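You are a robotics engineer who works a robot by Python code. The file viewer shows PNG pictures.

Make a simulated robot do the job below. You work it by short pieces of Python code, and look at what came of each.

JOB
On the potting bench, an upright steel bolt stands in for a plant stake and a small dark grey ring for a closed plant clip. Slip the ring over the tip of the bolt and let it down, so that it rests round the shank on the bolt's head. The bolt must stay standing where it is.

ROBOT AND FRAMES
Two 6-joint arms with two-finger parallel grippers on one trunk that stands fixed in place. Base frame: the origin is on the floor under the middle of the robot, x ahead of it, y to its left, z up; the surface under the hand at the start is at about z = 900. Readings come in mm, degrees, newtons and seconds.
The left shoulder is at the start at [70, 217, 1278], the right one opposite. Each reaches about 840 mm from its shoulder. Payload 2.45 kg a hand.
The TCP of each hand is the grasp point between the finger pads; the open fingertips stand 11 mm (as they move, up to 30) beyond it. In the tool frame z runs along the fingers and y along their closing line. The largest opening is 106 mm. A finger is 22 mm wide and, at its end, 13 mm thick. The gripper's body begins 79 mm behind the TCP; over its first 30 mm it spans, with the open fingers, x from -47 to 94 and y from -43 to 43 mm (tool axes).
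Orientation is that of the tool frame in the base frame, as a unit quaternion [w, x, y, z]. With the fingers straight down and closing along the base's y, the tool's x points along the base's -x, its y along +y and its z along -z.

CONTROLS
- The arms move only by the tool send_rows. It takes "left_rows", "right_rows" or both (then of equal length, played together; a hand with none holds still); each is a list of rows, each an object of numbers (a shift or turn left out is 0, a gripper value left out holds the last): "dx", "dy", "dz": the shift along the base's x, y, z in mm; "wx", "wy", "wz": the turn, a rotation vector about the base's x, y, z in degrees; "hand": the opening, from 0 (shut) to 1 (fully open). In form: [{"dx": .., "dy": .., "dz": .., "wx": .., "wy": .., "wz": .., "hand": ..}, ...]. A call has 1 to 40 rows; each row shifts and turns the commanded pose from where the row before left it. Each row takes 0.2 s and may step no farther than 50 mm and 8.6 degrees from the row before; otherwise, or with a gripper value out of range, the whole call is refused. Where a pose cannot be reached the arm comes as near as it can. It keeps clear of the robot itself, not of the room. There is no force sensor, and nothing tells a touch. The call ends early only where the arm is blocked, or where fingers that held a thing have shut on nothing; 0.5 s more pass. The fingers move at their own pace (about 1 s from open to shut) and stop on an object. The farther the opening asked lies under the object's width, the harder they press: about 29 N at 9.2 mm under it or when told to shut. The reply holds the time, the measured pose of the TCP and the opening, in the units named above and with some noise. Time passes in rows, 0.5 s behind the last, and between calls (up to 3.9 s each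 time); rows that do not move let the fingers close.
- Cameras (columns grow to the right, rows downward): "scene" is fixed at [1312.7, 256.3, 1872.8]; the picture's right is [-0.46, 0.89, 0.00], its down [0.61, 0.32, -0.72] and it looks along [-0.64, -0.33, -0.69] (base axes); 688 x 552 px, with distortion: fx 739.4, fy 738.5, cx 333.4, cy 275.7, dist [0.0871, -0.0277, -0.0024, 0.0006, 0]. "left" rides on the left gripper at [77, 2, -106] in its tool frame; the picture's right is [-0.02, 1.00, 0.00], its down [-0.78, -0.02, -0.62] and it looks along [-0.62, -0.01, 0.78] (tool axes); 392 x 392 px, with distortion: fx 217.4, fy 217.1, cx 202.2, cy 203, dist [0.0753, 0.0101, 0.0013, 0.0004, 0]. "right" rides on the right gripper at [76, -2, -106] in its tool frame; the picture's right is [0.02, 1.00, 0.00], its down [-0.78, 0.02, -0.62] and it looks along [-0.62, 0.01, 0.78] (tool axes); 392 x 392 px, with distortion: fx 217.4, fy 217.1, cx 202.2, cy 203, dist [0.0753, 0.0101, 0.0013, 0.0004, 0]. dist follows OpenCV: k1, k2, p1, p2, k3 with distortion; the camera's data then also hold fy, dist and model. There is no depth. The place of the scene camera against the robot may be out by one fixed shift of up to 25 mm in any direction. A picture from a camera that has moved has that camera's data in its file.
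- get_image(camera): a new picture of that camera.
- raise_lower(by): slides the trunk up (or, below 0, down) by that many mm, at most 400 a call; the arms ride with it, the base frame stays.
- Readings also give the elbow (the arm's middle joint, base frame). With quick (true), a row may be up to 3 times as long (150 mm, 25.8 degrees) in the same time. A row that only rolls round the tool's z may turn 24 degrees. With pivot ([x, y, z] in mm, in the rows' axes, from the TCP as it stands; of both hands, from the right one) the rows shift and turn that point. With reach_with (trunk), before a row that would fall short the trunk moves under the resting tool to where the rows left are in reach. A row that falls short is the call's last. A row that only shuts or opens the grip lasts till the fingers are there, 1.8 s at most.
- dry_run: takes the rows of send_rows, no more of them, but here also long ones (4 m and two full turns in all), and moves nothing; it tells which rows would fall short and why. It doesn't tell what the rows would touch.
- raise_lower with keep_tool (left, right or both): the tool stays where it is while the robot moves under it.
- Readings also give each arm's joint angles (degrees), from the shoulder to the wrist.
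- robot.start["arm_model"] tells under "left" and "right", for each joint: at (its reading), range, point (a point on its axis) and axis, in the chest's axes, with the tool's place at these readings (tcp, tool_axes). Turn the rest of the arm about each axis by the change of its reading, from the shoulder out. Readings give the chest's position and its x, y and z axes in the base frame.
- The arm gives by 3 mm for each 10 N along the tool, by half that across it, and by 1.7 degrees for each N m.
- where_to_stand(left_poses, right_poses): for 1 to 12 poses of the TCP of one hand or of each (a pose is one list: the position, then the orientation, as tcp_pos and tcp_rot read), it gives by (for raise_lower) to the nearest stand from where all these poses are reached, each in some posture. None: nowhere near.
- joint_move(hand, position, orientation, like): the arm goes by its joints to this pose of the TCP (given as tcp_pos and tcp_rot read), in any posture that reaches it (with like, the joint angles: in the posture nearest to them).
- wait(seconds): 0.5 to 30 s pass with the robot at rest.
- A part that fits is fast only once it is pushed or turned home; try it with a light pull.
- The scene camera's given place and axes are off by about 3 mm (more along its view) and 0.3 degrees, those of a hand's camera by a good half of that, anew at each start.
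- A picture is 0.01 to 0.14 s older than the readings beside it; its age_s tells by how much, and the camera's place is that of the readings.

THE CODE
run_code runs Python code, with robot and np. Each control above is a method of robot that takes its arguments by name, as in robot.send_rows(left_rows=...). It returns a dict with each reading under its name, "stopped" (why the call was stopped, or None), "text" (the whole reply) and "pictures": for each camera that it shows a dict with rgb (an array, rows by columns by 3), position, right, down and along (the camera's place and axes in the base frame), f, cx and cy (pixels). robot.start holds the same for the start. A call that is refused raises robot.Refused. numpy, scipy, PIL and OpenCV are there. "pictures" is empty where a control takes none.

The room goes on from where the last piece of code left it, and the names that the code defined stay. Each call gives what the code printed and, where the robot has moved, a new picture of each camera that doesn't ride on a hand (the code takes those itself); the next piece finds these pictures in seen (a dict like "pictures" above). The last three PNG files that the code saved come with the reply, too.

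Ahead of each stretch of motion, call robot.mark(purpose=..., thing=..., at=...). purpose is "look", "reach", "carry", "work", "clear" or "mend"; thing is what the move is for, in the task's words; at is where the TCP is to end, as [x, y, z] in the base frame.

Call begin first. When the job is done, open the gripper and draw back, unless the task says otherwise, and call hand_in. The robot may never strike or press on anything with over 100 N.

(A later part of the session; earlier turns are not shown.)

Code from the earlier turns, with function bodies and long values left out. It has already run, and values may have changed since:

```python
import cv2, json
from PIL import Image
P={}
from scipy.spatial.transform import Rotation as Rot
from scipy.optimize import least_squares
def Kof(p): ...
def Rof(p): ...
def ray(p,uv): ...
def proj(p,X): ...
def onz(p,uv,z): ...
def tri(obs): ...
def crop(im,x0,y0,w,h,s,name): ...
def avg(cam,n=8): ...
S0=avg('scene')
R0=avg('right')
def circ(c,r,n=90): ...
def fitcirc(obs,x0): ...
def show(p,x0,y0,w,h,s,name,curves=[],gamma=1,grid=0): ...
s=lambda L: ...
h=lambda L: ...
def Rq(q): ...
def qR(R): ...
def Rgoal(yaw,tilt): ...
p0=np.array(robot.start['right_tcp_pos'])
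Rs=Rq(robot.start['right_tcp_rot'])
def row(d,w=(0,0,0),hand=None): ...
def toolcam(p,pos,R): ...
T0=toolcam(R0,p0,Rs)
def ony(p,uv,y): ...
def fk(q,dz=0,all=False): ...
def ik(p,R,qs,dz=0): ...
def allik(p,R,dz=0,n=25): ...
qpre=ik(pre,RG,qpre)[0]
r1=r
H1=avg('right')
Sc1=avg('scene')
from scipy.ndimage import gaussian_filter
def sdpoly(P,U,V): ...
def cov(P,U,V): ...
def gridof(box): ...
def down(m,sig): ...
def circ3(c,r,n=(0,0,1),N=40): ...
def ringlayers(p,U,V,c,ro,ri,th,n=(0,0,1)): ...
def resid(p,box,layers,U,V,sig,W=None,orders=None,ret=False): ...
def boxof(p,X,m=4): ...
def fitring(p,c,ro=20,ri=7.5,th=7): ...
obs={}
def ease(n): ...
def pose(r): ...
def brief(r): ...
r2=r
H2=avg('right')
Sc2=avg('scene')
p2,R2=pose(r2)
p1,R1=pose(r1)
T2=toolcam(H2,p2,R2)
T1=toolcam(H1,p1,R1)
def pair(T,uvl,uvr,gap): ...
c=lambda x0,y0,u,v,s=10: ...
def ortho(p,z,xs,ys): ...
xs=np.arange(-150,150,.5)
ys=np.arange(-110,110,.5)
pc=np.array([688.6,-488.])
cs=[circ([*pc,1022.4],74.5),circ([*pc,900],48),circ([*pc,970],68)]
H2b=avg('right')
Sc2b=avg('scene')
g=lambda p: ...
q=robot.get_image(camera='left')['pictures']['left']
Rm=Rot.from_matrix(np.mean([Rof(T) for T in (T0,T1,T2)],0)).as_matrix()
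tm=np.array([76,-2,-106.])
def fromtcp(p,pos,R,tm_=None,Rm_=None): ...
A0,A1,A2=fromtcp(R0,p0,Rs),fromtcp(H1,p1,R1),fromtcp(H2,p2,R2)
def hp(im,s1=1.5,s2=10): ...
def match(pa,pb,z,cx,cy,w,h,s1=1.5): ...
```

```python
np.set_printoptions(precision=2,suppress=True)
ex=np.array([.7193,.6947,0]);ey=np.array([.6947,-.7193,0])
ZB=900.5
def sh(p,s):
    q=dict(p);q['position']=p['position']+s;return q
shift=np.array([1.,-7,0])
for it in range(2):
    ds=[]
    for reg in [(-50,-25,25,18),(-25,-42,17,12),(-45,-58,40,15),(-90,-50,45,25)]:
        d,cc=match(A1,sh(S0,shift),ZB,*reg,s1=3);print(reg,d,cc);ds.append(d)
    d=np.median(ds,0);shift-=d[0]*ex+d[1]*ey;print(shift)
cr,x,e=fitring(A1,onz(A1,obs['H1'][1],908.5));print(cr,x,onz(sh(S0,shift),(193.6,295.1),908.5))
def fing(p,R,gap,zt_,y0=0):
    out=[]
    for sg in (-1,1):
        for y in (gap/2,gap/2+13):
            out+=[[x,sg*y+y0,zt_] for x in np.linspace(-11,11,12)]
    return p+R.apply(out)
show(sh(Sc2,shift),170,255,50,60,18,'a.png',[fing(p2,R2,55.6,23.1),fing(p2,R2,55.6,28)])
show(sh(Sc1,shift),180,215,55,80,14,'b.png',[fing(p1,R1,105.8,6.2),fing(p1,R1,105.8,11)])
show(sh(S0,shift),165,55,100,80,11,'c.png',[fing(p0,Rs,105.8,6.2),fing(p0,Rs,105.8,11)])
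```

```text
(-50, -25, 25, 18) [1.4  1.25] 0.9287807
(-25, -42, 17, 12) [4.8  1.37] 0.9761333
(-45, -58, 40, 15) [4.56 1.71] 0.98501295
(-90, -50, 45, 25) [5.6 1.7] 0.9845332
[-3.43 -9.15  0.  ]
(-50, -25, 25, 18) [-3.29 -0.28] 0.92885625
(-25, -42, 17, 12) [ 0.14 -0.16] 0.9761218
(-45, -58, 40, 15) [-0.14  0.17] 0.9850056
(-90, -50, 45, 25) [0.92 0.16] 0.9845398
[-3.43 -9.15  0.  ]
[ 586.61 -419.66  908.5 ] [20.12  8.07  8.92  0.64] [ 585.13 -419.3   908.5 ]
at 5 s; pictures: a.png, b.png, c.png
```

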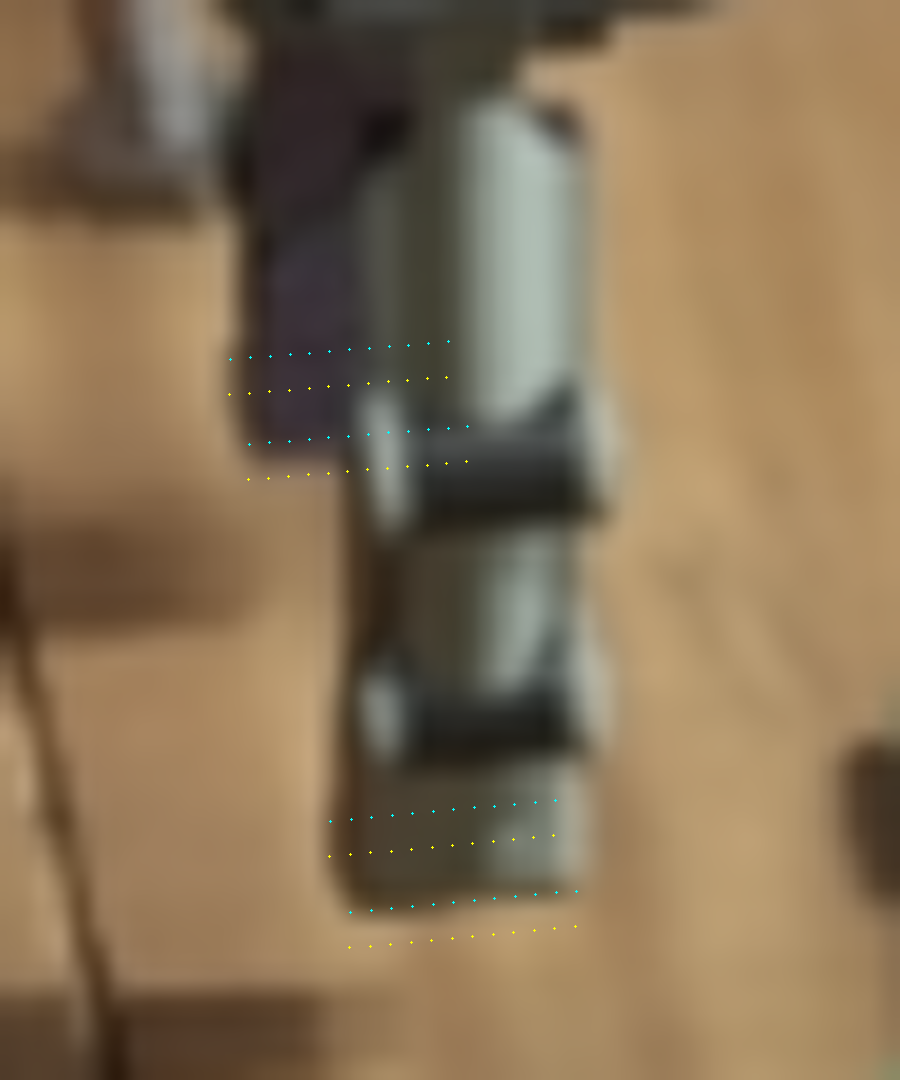

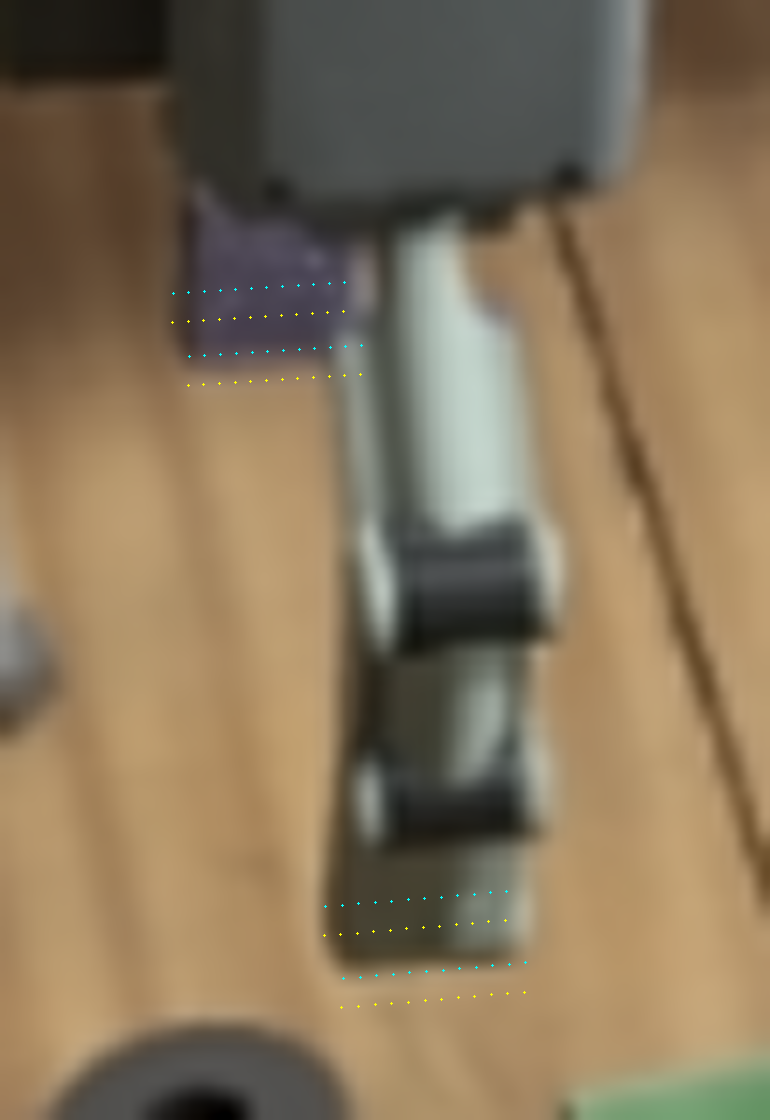

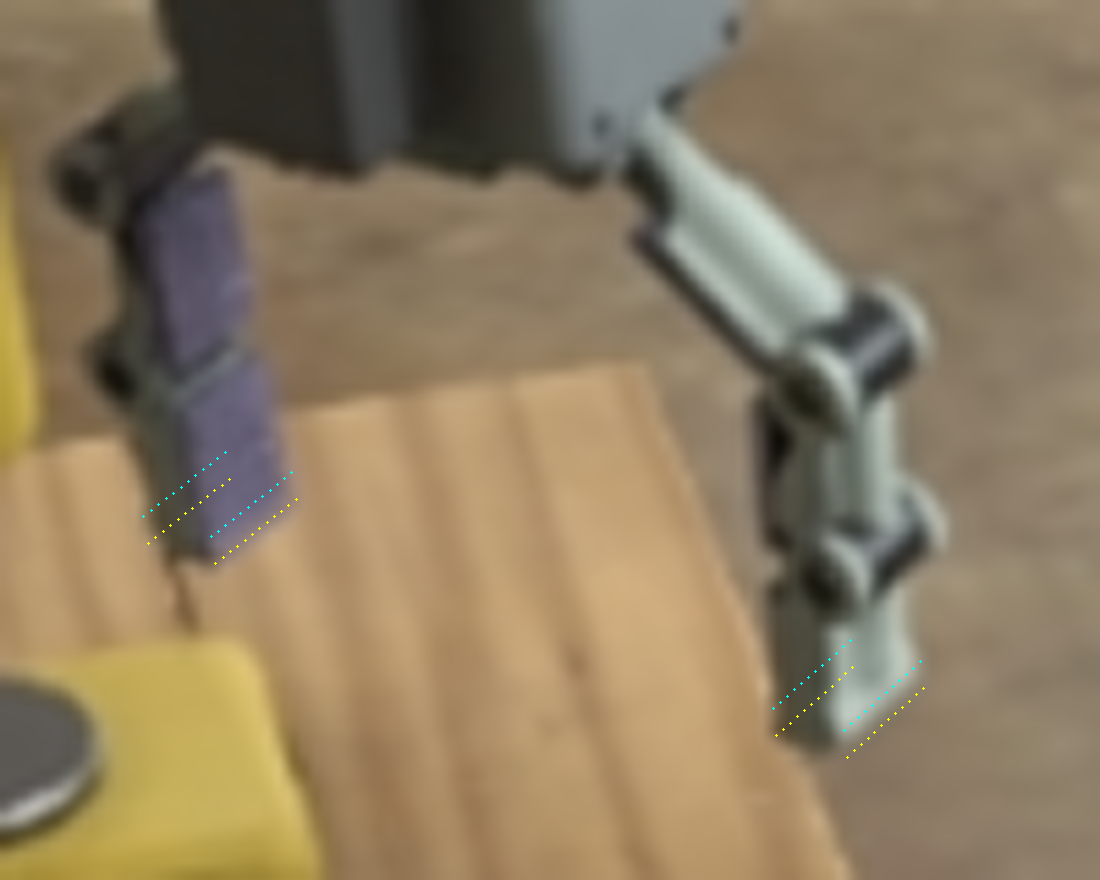

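```python
shift=np.array([-2.5,-9.2,0])
S1=sh(S0,shift)
s=lambda L:[(S1,(35+u/5-.5,135+v/5-.5)) for u,v in L]
h=lambda L:[(A0,(30+u/5-.5,130+v/5-.5)) for u,v in L]
h1=lambda L:[(A1,(130+u/6-.5,180+v/6-.5)) for u,v in L]
pot1=fitcirc(s([(612,660),(600,605),(560,562),(580,730),(500,785),(400,815),(300,818)])+h([(655,575),(720,543),(800,538),(880,557),(940,600),(958,650),(940,695)])+h1([(130,800),(165,745),(270,700),(420,672),(620,672),(800,693),(920,735),(978,800)]),[688,-488,1022,69]);print(pot1)
s2=lambda L:[(S1,(u/2-.5,v/2-.5)) for u,v in L]
mugb=[onz(S1,uv,ZB) for _,uv in s2([(455,805),(480,822),(510,828),(545,820),(568,800)])];print(np.array(mugb))
for z in (1040,1050,1060):
    pts_=np.array([onz(S1,uv,z) for _,uv in s2([(426,665),(450,622),(505,608),(560,625),(575,655),(550,698),(495,714),(445,698)])])
    print(z,least_squares(lambda x:np.linalg.norm(pts_[:,:2]-x[:2],axis=1)-x[2],[715,-205,55]).x)
print(least_squares(lambda x:np.linalg.norm(np.array(mugb)[:,:2]-x[:2],axis=1)-x[2],[715,-205,55]).x)
ringN=onz(sh(Sc2,shift),(171.3,327.3),908.5);print('ring',ringN)
def boxpts(x,y,z,n=7):
    G=np.array(np.meshgrid(np.linspace(*x,n),np.linspace(*y,n),np.linspace(*z,n))).reshape(3,-1).T;return G
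parts={'bump':boxpts((-48,-24),(-19,19),(-128,-79),11),'body':boxpts((-28,28),(-43,43),(-128,-75),11),
 'f+':np.r_[boxpts((-11,11),(28,41),(-10,28)),boxpts((-14,14),(28,52),(-79,-5))],'f-':np.r_[boxpts((-11,11),(-41,-28),(-10,28)),boxpts((-14,14),(-52,-28),(-79,-5))],
 'cam':boxpts((65,102),(-17,17),(-135,-95)),'wrist':np.vstack([circ([0,0,z],42,24) for z in range(-260,-120,10)])}
pc=pot1[0][:2];ph=pot1[0][2]
prof=np.c_[np.interp(np.linspace(900,ph,60),[900,970,ph],[49,67,75.5]),np.linspace(900,ph,60)]
mprof=np.c_[np.full(60,57),np.linspace(900,1055,60)]
def clr(p,R):
    out={}
    for on,c_,pr in [('pot1',pc,prof),('pot2',np.array([545,-632]),prof),('mug',np.array([713,-209]),mprof)]:
        best=(1e9,'')
        for k,G in parts.items():
            W=p+R.apply(G);rz=np.c_[np.linalg.norm(W[:,:2]-c_,axis=1),W[:,2]]
            d=np.linalg.norm(rz[:,None]-pr[None],axis=2).min(1)
            ins=(rz[:,1]<pr[-1,1])&(rz[:,0]<np.interp(rz[:,1],pr[:,1],pr[:,0]));d[ins]*=-1
            best=min(best,(round(float(d.min()),1),k))
        out[on]=best
    out['low']=round(float(min((p+R.apply(G))[:,2].min() for G in parts.values())),1)
    return out
def grasp(R,ring,corner_h=0.5,s_=3.5):
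    z_=R.apply([0,0,1]);u=np.array([z_[0],z_[1],0]);u/=np.linalg.norm(u)
    corner=np.array([ring[0],ring[1],ZB+corner_h])-s_*u
    return corner-R.apply([11,0,27])
for yaw in (-60,-70,-78):
    for tilt in (26,30,34):
        R=Rgoal(yaw,tilt);gp=grasp(R,ringN)
        print(yaw,tilt,gp,clr(gp,R),ik(gp,R,qpre)[0],ik(grasp(R,[523,-499],60),R,qpre)[:2])
```

```text
(array([ 684.64, -489.11, 1026.14,   68.36]), np.float64(1.4352681635674287))
[[ 753.78 -236.5   900.5 ]
 [ 758.49 -209.7   900.5 ]
 [ 752.42 -185.5   900.5 ]
 [ 733.07 -164.88  900.5 ]
 [ 707.77 -158.55  900.5 ]]
1040 [ 704.38 -211.87   55.09]
1050 [ 711.65 -206.36   54.43]
1060 [ 718.93 -200.85   53.76]
[ 705.47 -211.89   53.81]
ring [ 669.08 -407.51  908.5 ]
-60 26 [ 666.35 -402.79  930.09] {'pot1': (1.0, 'bump'), 'pot2': (146.6, 'f-'), 'mug': (56.5, 'body'), 'low': 900.1} [ 45.52  11.62   0.    54.55 -12.38 -84.63  52.23] (array([  18.11,   42.22,    0.  ,   96.82,   20.15, -100.49,   57.97]), np.float64(3.7885309445613125e-13))
-60 30 [ 665.34 -401.04  929.88] {'pot1': (9.2, 'bump'), 'pot2': (148.2, 'f-'), 'mug': (51.8, 'body'), 'low': 900.1} [ 42.8   10.42   0.    58.15 -16.39 -83.38  53.4 ] (array([ 15.74,  41.54,   0.  ,  99.7 ,  16.08, -99.  ,  59.15]), np.float64(2.336131861546001e-13))
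-60 34 [ 664.34 -399.3   929.54] {'pot1': (10.6, 'f-'), 'pot2': (149.8, 'f-'), 'mug': (47.3, 'wrist'), 'low': 900.2} [ 40.33   9.15   0.    61.04 -20.64 -81.78  54.64] (array([ 13.49,  40.52,   0.  , 102.22,  11.52, -97.47,  60.08]), np.float64(3.409168080320292e-13))
-70 26 [ 667.21 -402.39  930.09] {'pot1': (4.1, 'bump'), 'pot2': (152.1, 'f-'), 'mug': (36.4, 'cam'), 'low': 900.1} [ 50.01  10.16   0.    47.07 -16.51 -85.4   62.46] (array([  21.86,   37.6 ,    0.  ,   93.79,   12.96, -104.96,   63.66]), np.float64(1.6889265709520253e-13))
-70 30 [ 666.52 -400.49  929.88] {'pot1': (12.4, 'bump'), 'pot2': (154.1, 'f-'), 'mug': (35.6, 'cam'), 'low': 900.1} [ 47.69   8.79   0.    50.06 -20.95 -84.64  63.67] (array([  20.04,   36.1 ,    0.  ,   96.21,    7.95, -103.97,   63.88]), np.float64(3.044471019696245e-13))
-70 34 [ 665.84 -398.6   929.54] {'pot1': (15.6, 'f-'), 'pot2': (156.1, 'f-'), 'mug': (30.5, 'wrist'), 'low': 900.2} [ 45.65   7.39   0.    52.33 -25.58 -83.56  64.97] (array([  18.29,   34.34,    0.  ,   98.29,    2.59, -102.79,   63.89]), np.float64(4.4832683904787647e-13))
-78 26 [ 667.94 -402.18  930.09] {'pot1': (5.2, 'bump'), 'pot2': (157.4, 'f-'), 'mug': (16.1, 'cam'), 'low': 900.1} [ 54.72   9.25   0.    38.88 -19.2  -85.28  70.97] (array([  24.85,   34.48,    0.  ,   90.78,    7.85, -107.93,   68.39]), np.float64(5.349122884200797e-13))
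-78 30 [ 667.52 -400.2   929.88] {'pot1': (13.4, 'bump'), 'pot2': (159.7, 'f-'), 'mug': (13.7, 'cam'), 'low': 900.1} [ 52.78   7.82   0.    41.26 -23.8  -84.93  72.32] (array([  23.42,   32.55,    0.  ,   92.77,    2.25, -107.17,   68.05]), np.float64(2.4732564681440567e-13))
-78 34 [ 667.11 -398.24  929.54] {'pot1': (19.8, 'f-'), 'pot2': (161.6, 'f-'), 'mug': (12.0, 'cam'), 'low': 900.2} [ 51.15   6.39   0.    42.86 -28.56 -84.27  73.78] (array([  22.03,   30.44,    0.  ,   94.42,   -3.59, -106.13,   67.55]), np.float64(2.5597944629716574e-13))
at 5 s; pictures: none, as the robot has not moved
```

```python
from scipy.spatial.transform import Slerp
RN=Rgoal(-70,31);gp=grasp(RN,ringN);zN=RN.apply([0,0,1])
preN=gp-18*zN+[0,0,2]
def path(pa,Ra,pb,Rb,n,ctrl=None):
    t=np.r_[0,np.cumsum(ease(n))];t[-1]=1;t=np.clip(t,0,1)
    if ctrl is None: ctrl=(pa+pb)/2
    ps=((1-t)**2)[:,None]*pa+(2*t*(1-t))[:,None]*ctrl+(t*t)[:,None]*pb
    return ps,Slerp([0,1],Rot.concatenate([Ra,Rb]))(t)
def rowsof(ps,Rs_,hand=None): return [row(ps[i+1]-ps[i],(Rs_[i+1]*Rs_[i].inv()).as_rotvec(degrees=True),hand) for i in range(len(ps)-1)]
ps,Rr=path(p2,R2,preN,RN,10,ctrl=np.array([612,-385,952]))
for a,b in zip(ps,Rr): print(a,clr(a,b))
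for t in (.33,.66,1): print(clr(preN+(gp-preN)*t,RN))
rows=rowsof(ps,Rr)
print(robot.dry_run(right_rows=rows+[row(gp-preN),row([-25,30,50]),row([-120,-120,20]),row([0,0,-60])])['text'])
```

```text
[ 584.4 -416.7  948.8] {'pot1': (13.7, 'bump'), 'pot2': (99.6, 'body'), 'mug': (130.8, 'f+'), 'low': 919.4}
[ 585.96 -414.95  948.97] {'pot1': (14.7, 'bump'), 'pot2': (102.3, 'body'), 'mug': (128.0, 'f+'), 'low': 919.4}
[ 590.4  -410.52  949.38] {'pot1': (17.2, 'bump'), 'pot2': (109.6, 'body'), 'mug': (120.4, 'f+'), 'low': 919.4}
[ 597.42 -404.78  949.81] {'pot1': (20.4, 'bump'), 'pot2': (119.4, 'f-'), 'mug': (109.7, 'f+'), 'low': 919.4}
[ 606.75 -399.09  950.07] {'pot1': (23.7, 'bump'), 'pot2': (127.9, 'f-'), 'mug': (97.4, 'f+'), 'low': 919.3}
[ 617.89 -394.5   950.01] {'pot1': (26.2, 'bump'), 'pot2': (136.2, 'f-'), 'mug': (81.8, 'body'), 'low': 919.1}
[ 630.07 -391.57  949.6 ] {'pot1': (27.7, 'bump'), 'pot2': (143.7, 'f-'), 'mug': (66.3, 'body'), 'low': 918.8}
[ 642.17 -390.35  948.92] {'pot1': (28.1, 'bump'), 'pot2': (150.0, 'f-'), 'mug': (53.0, 'body'), 'low': 918.4}
[ 652.79 -390.4   948.14] {'pot1': (25.4, 'f-'), 'pot2': (154.7, 'f-'), 'mug': (43.1, 'body'), 'low': 918.0}
[ 660.33 -390.98  947.5 ] {'pot1': (21.3, 'f-'), 'pot2': (157.8, 'f-'), 'mug': (37.2, 'body'), 'low': 917.7}
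[ 663.18 -391.3   947.24] {'pot1': (19.8, 'f-'), 'pot2': (158.9, 'f-'), 'mug': (35.2, 'cam'), 'low': 917.6}
{'pot1': (18.3, 'f-'), 'pot2': (157.4, 'f-'), 'mug': (35.2, 'cam'), 'low': 911.8}
{'pot1': (16.8, 'f-'), 'pot2': (155.9, 'f-'), 'mug': (35.2, 'cam'), 'low': 906.1}
{'pot1': (14.5, 'bump'), 'pot2': (154.6, 'f-'), 'mug': (35.4, 'cam'), 'low': 900.1}
every row is in reach
at 5 s; pictures: scene
```

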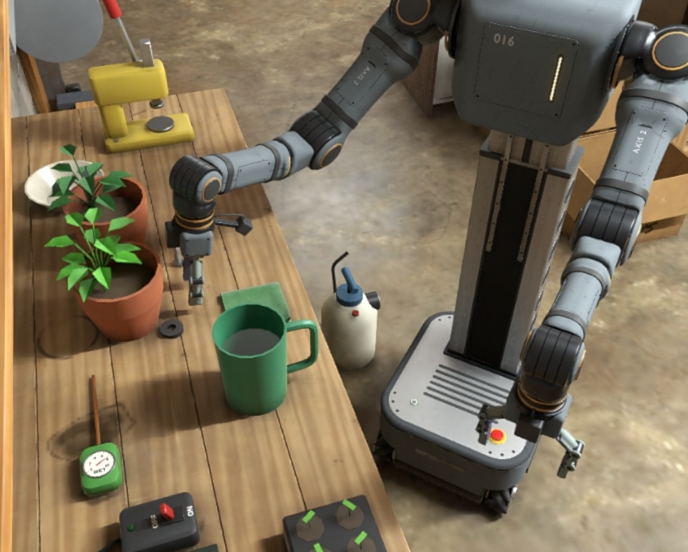

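```python
robot.mark(purpose='reach',thing='dark grey ring',at=gp.tolist())
r3=robot.send_rows(right_rows=rows);brief(r3);p3,R3=pose(r3);print(preN,qR(RN))
H3=avg('right');Sc3=avg('scene');A3=fromtcp(H3,p3,R3);print(toolcam(H3,p3,R3)['position'])
show(A3,0,0,392,392,3,'a.png',[circ(ringN,20)])
show(Sc3,110,220,190,150,6,'b.png')
```

```text
7.6 None [664.7, -390.1, 947.1] [0.219, 0.554, 0.789, -0.153] 55.6 [45.6, 7.9, 0.0, 57.0, -22.2, -88.8, 62.9] [5.7, 0.0, 1278.3]
[ 663.18 -391.3   947.24] [ 0.22  0.55  0.79 -0.15]
[  76.3    -0.81 -107.16]
at 8 s; pictures: scene, a.png, b.png
```

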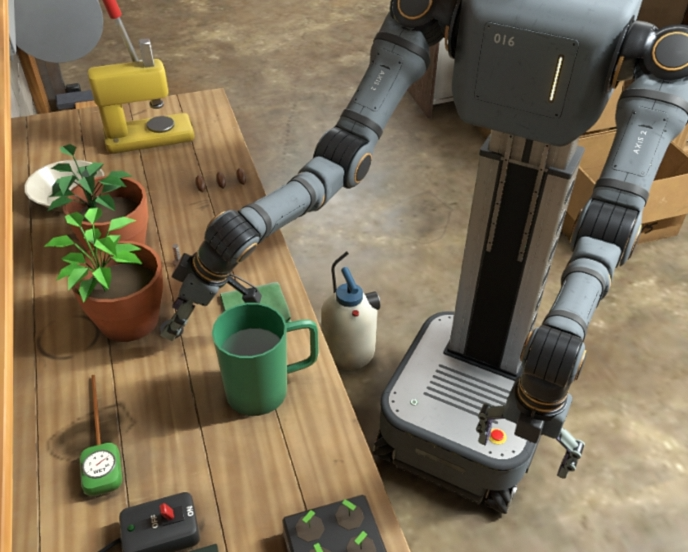

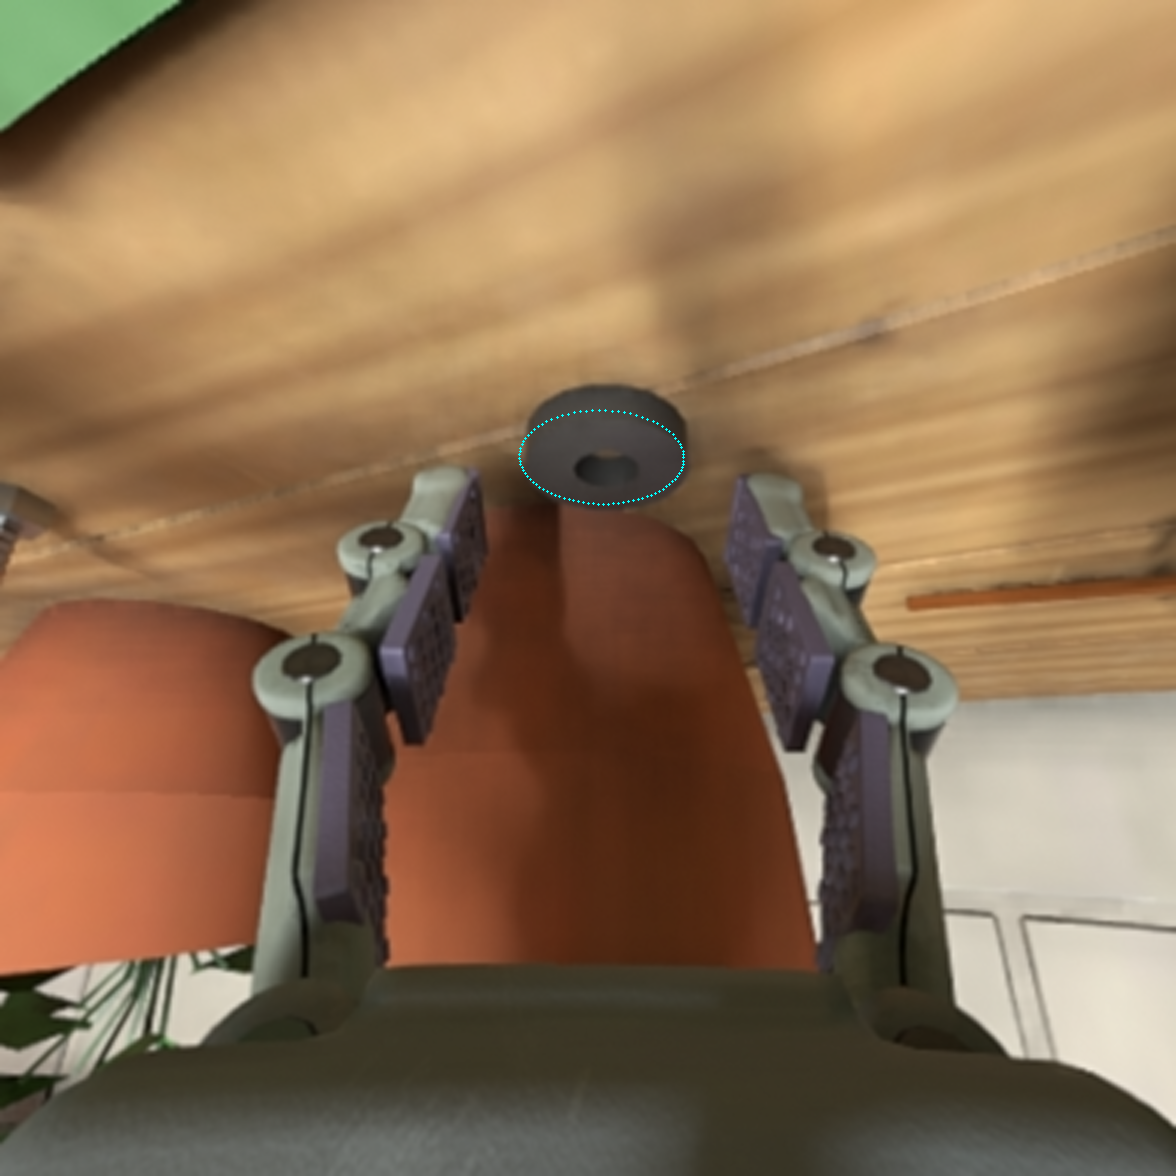

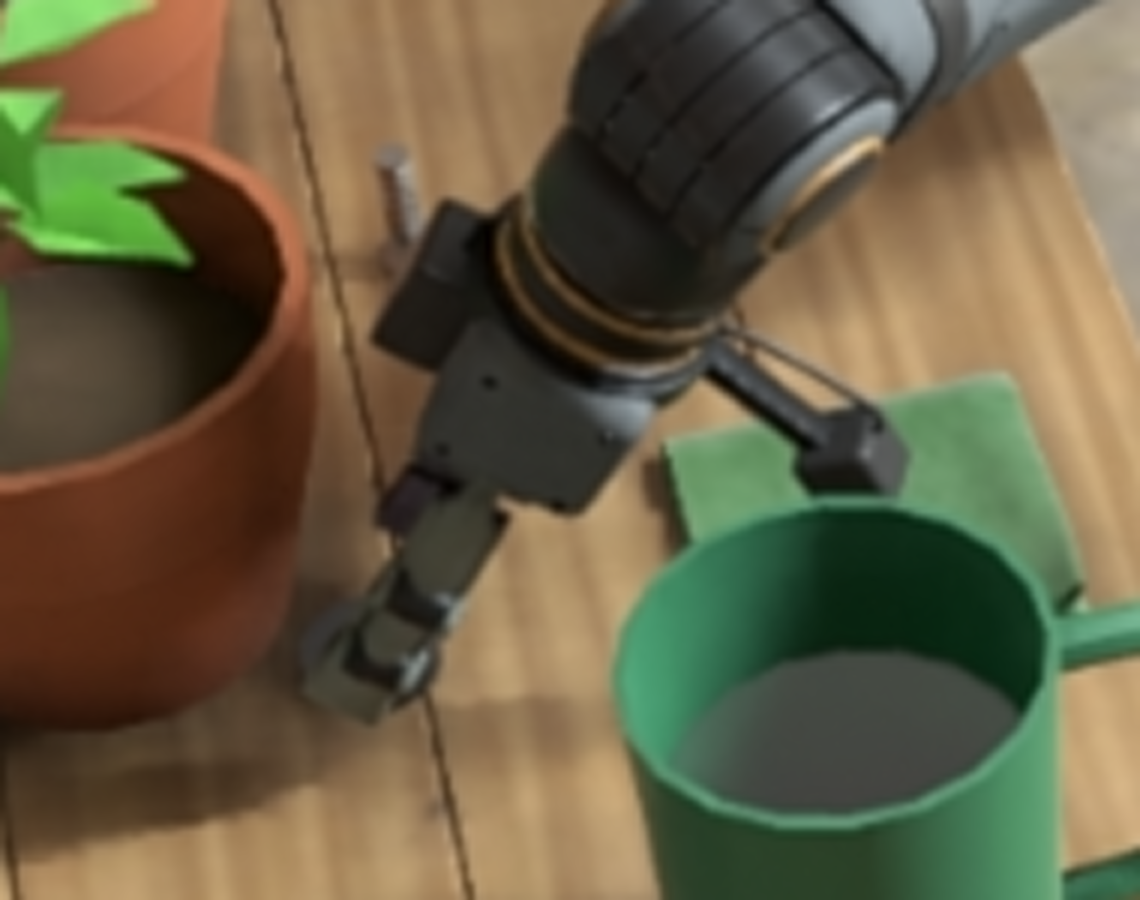

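```python
def fitring3(p,c,ro=20.1,ri=8,th=8.5,n0=(0,0,1),freen=False,W=None,box=None):
    c=np.array(c,float)
    if box is None: box=boxof(p,np.r_[circ3(c,ro),circ3(c-[0,0,th],ro)])
    U,V=gridof(box);Wb=None if W is None else W[box[1]:box[1]+box[3],box[0]:box[0]+box[2]]
    nn=lambda x:(np.array(n0)+[x[6]/20,x[7]/20,0]) if freen else np.array(n0,float)
    f=lambda x:resid(p,box,ringlayers(p,U,V,c+x[:3],ro,x[3],x[4],nn(x)),U,V,x[5],W=Wb,orders=[2,1,1,1,0])
    r=least_squares(f,[.1,.1,.1,ri,th,.7]+([.01,.01] if freen else []),loss='soft_l1',f_scale=5,max_nfev=40)
    x=r.x;return c+x[:3],x[3:6],nn(x),r.fun.std()
def ringcurves(c,ro,ri,th,n=(0,0,1)):
    n=np.array(n,float);n/=np.linalg.norm(n)
    return [circ3(c,ro,n,90),circ3(c,ri,n,50),circ3(c-th*n,ro,n,90),circ3(c-th*n,ri,n,50)]
c3,x3,n3,e=fitring3(A3,onz(A3,(201.8,155.7),909.5));print(c3,x3,e)
print(onz(A3,proj(A3,c3)[0],908.5),tri([(A3,proj(A3,c3)[0]),(sh(Sc2,shift),(171.3,327.3))]))
show(A3,165,118,75,62,14,'a.png',ringcurves(c3,20.1,*x3[:2]),gamma=.7)
xs=np.arange(-110,160,.5);ys=np.arange(-70,90,.5)
Image.fromarray(np.clip(np.vstack([np.hstack([ortho(A1,ZB,xs,ys),ortho(A2,ZB,xs,ys)]),np.hstack([ortho(sh(Sc2,shift),ZB,xs,ys),ortho(A3,ZB,xs,ys)])]),0,255).astype(np.uint8)).save('b.png')
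```

```text
[ 670.55 -407.91  909.74] [8.06 8.96 0.59] 6.921617057868643
[ 671.23 -409.72  908.5 ] (array([ 670.17, -406.45,  910.46]), [np.float64(0.2555103026368653), np.float64(0.2555103026369517)])
at 8 s; pictures: a.png, b.png
```

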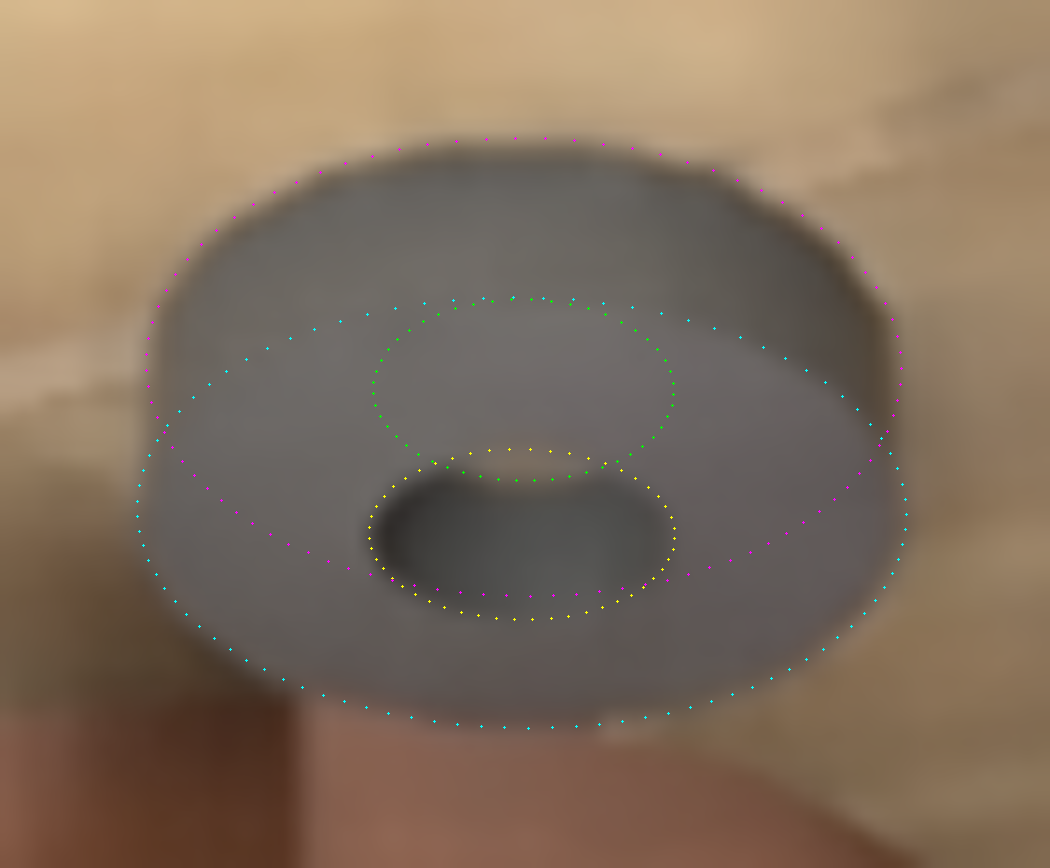

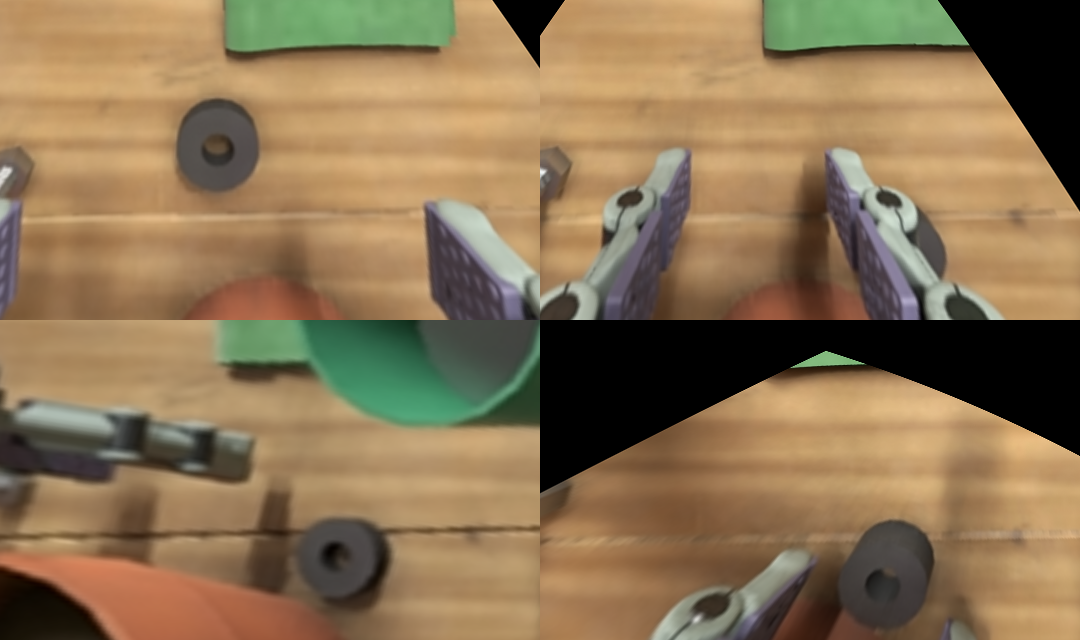

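```python
ZB=901
gp=grasp(RN,c3,0.6,1.0)+RN.apply([0,.35,0]);print(gp,clr(gp,RN))
d=gp-p3
r4=robot.send_rows(right_rows=[row(d*e) for e in ease(5)]);brief(r4);p4,R4=pose(r4)
H4=avg('right');A4=fromtcp(H4,p4,R4);print(toolcam(H4,p4,R4)['position'])
show(A4,130,120,145,110,8,'a.png',ringcurves(c3,20.1,8,8.9)[:2],gamma=.7)
Sc4=avg('scene');show(Sc4,130,240,100,120,8,'b.png',gamma=.8)
```

```text
[ 669.01 -402.65  930.41] {'pot1': (11.0, 'bump'), 'pot2': (153.0, 'f-'), 'mug': (34.1, 'cam'), 'low': 900.7}
9.0 None [668.7, -403.5, 929.4] [0.219, 0.554, 0.789, -0.153] 55.6 [46.6, 9.1, 0.0, 52.1, -21.3, -84.8, 63.6] [5.8, 0.0, 1278.3]
[  76.94   -1.36 -105.44]
at 9 s; pictures: scene, a.png, b.png
```

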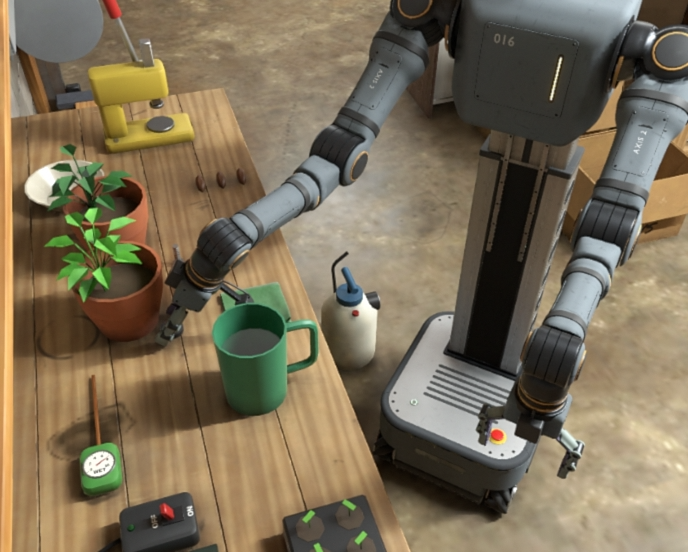

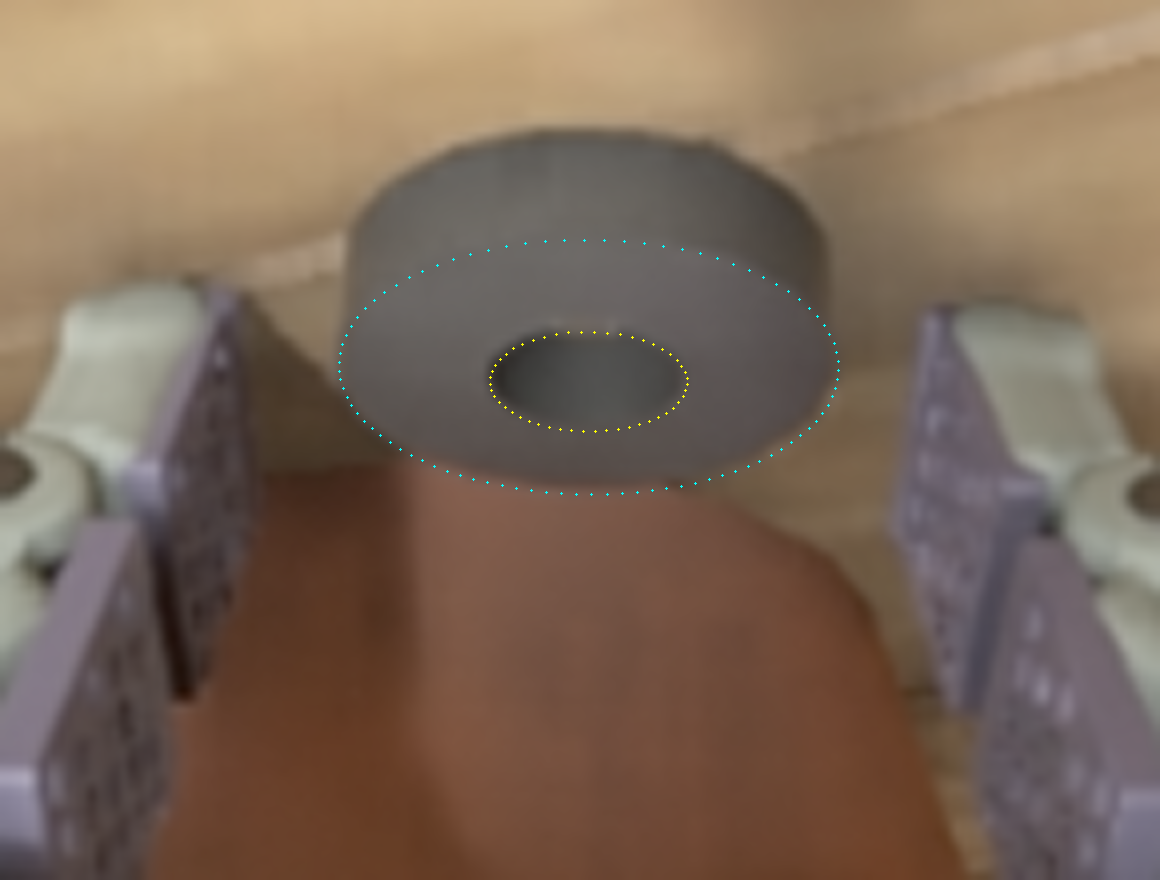

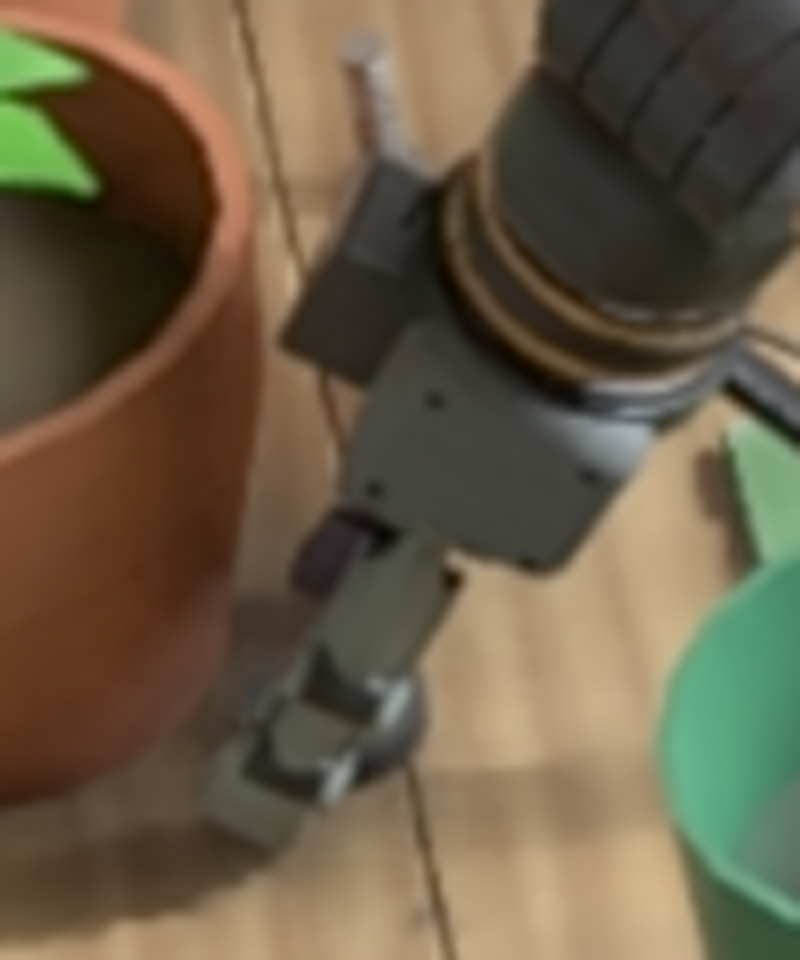

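```python
c4,x4,n4,e=fitring3(A4,c3);print(c4,x4,e,R4.inv().apply(c4-p4))
r5=robot.send_rows(right_rows=[row([0,0,.4],hand=33/106),row([0,0,.4]),row([0,0,0]),row([0,0,0])]);brief(r5);p5,R5=pose(r5)
H5=avg('right');A5=fromtcp(H5,p5,R5);print(toolcam(H5,p5,R5)['position'])
show(A5,130,120,145,110,8,'a.png',ringcurves(c4,20.1,8,8.9)[:2],gamma=.7)
```

```text
[ 670.01 -407.    909.73] [8.   8.82 0.56] 6.929218517930313 [ 6.92  0.02 18.79]
10.6 None [667.8, -404.1, 931.8] [0.219, 0.553, 0.789, -0.153] 39.6 [46.8, 9.0, 0.0, 51.9, -21.4, -84.9, 63.5] [5.3, 0.0, 1278.3]
[  76.3    -0.38 -105.1 ]
at 11 s; pictures: scene, a.png
```

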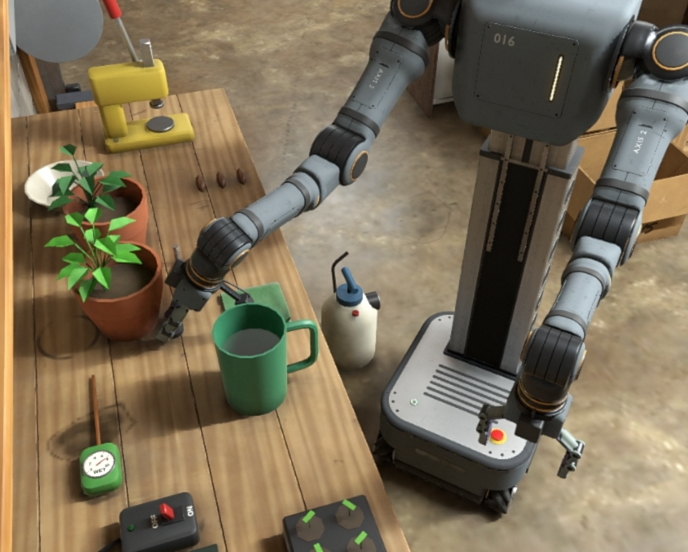

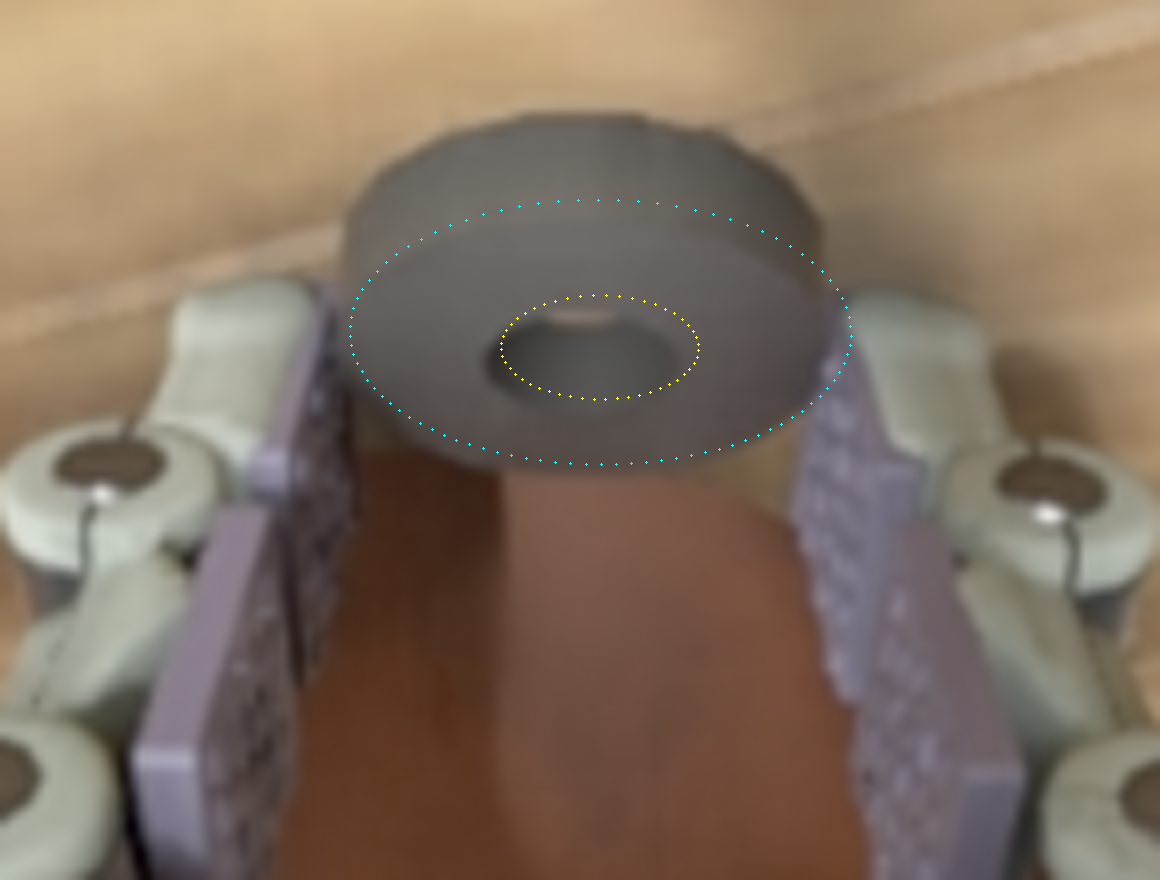

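```python
def fingermask():
    W=np.ones((392*8,392*8),np.uint8)
    for poly in ([(0,255),(345,262),(372,400),(375,540),(310,800),(0,800)],[(1160,265),(825,268),(800,370),(775,520),(830,800),(1160,800)]):
        cv2.fillPoly(W,[np.array(poly)+[130*8,120*8]],0)
    return (cv2.resize(W.astype(np.float32),(392,392),interpolation=cv2.INTER_AREA)>.9).astype(float)
FM=fingermask()
c5,x5,n5,e=fitring3(A5,c4+[-1,-.5,1],freen=True,W=FM);print(c5,x5,n5,e,R5.inv().apply(c5-p5))
print(fitring3(A4,c4,freen=True))
print(fitring3(A4,c4,freen=True,W=FM))
show(A5,160,125,85,65,14,'a.png',ringcurves(c5,20.1,*x5[:2],n5),gamma=.7)
print('head',onz(A2,(64.1,168.3),908.5),onz(A1,(70+29.3-.5,135+24.5-.5),908.5))
print('tip',tri([(A2,(35.5,209.3)),(A0,(165+205/12-.5,135+420/12-.5))]),tri([(A2,(35.5,209.3)),(S1,(155+243/12-.5,235+130/12-.5))]))
for z in (946,948,950):print(onz(A2,(35.5,209.3),z),np.linalg.norm(onz(A2,c(15,140,108,795,12),z)-onz(A2,c(15,140,392,880,12),z)))
```

```text
[ 668.67 -407.36  910.84] [7.96 8.5  0.53] [-0.01 -0.    1.  ] 6.271207923966076 [ 7.91 -0.31 19.7 ]
(array([ 670.08, -407.03,  909.7 ]), array([8.07, 8.89, 0.57]), array([-0.01, -0.01,  1.  ]), np.float64(6.934424760087161))
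(array([ 669.7 , -406.35,  910.19]), array([7.96, 8.8 , 0.52]), array([ 0.  , -0.01,  1.  ]), np.float64(5.238970809981755))
head [ 521.53 -501.45  908.5 ] [ 522.6  -500.89  908.5 ]
tip (array([ 521.81, -499.99,  950.1 ]), [np.float64(0.034557359696900776), np.float64(0.034557359697030325)]) (array([ 522.46, -501.18,  947.97]), [np.float64(1.334570484141412), np.float64(1.334570484141379)])
[ 521.95 -506.63  946.  ] 12.448895706243139
[ 521.9  -503.41  948.  ] 12.188979258849843
[ 521.84 -500.18  950.  ] 11.929062811456523
at 11 s; pictures: a.png
```

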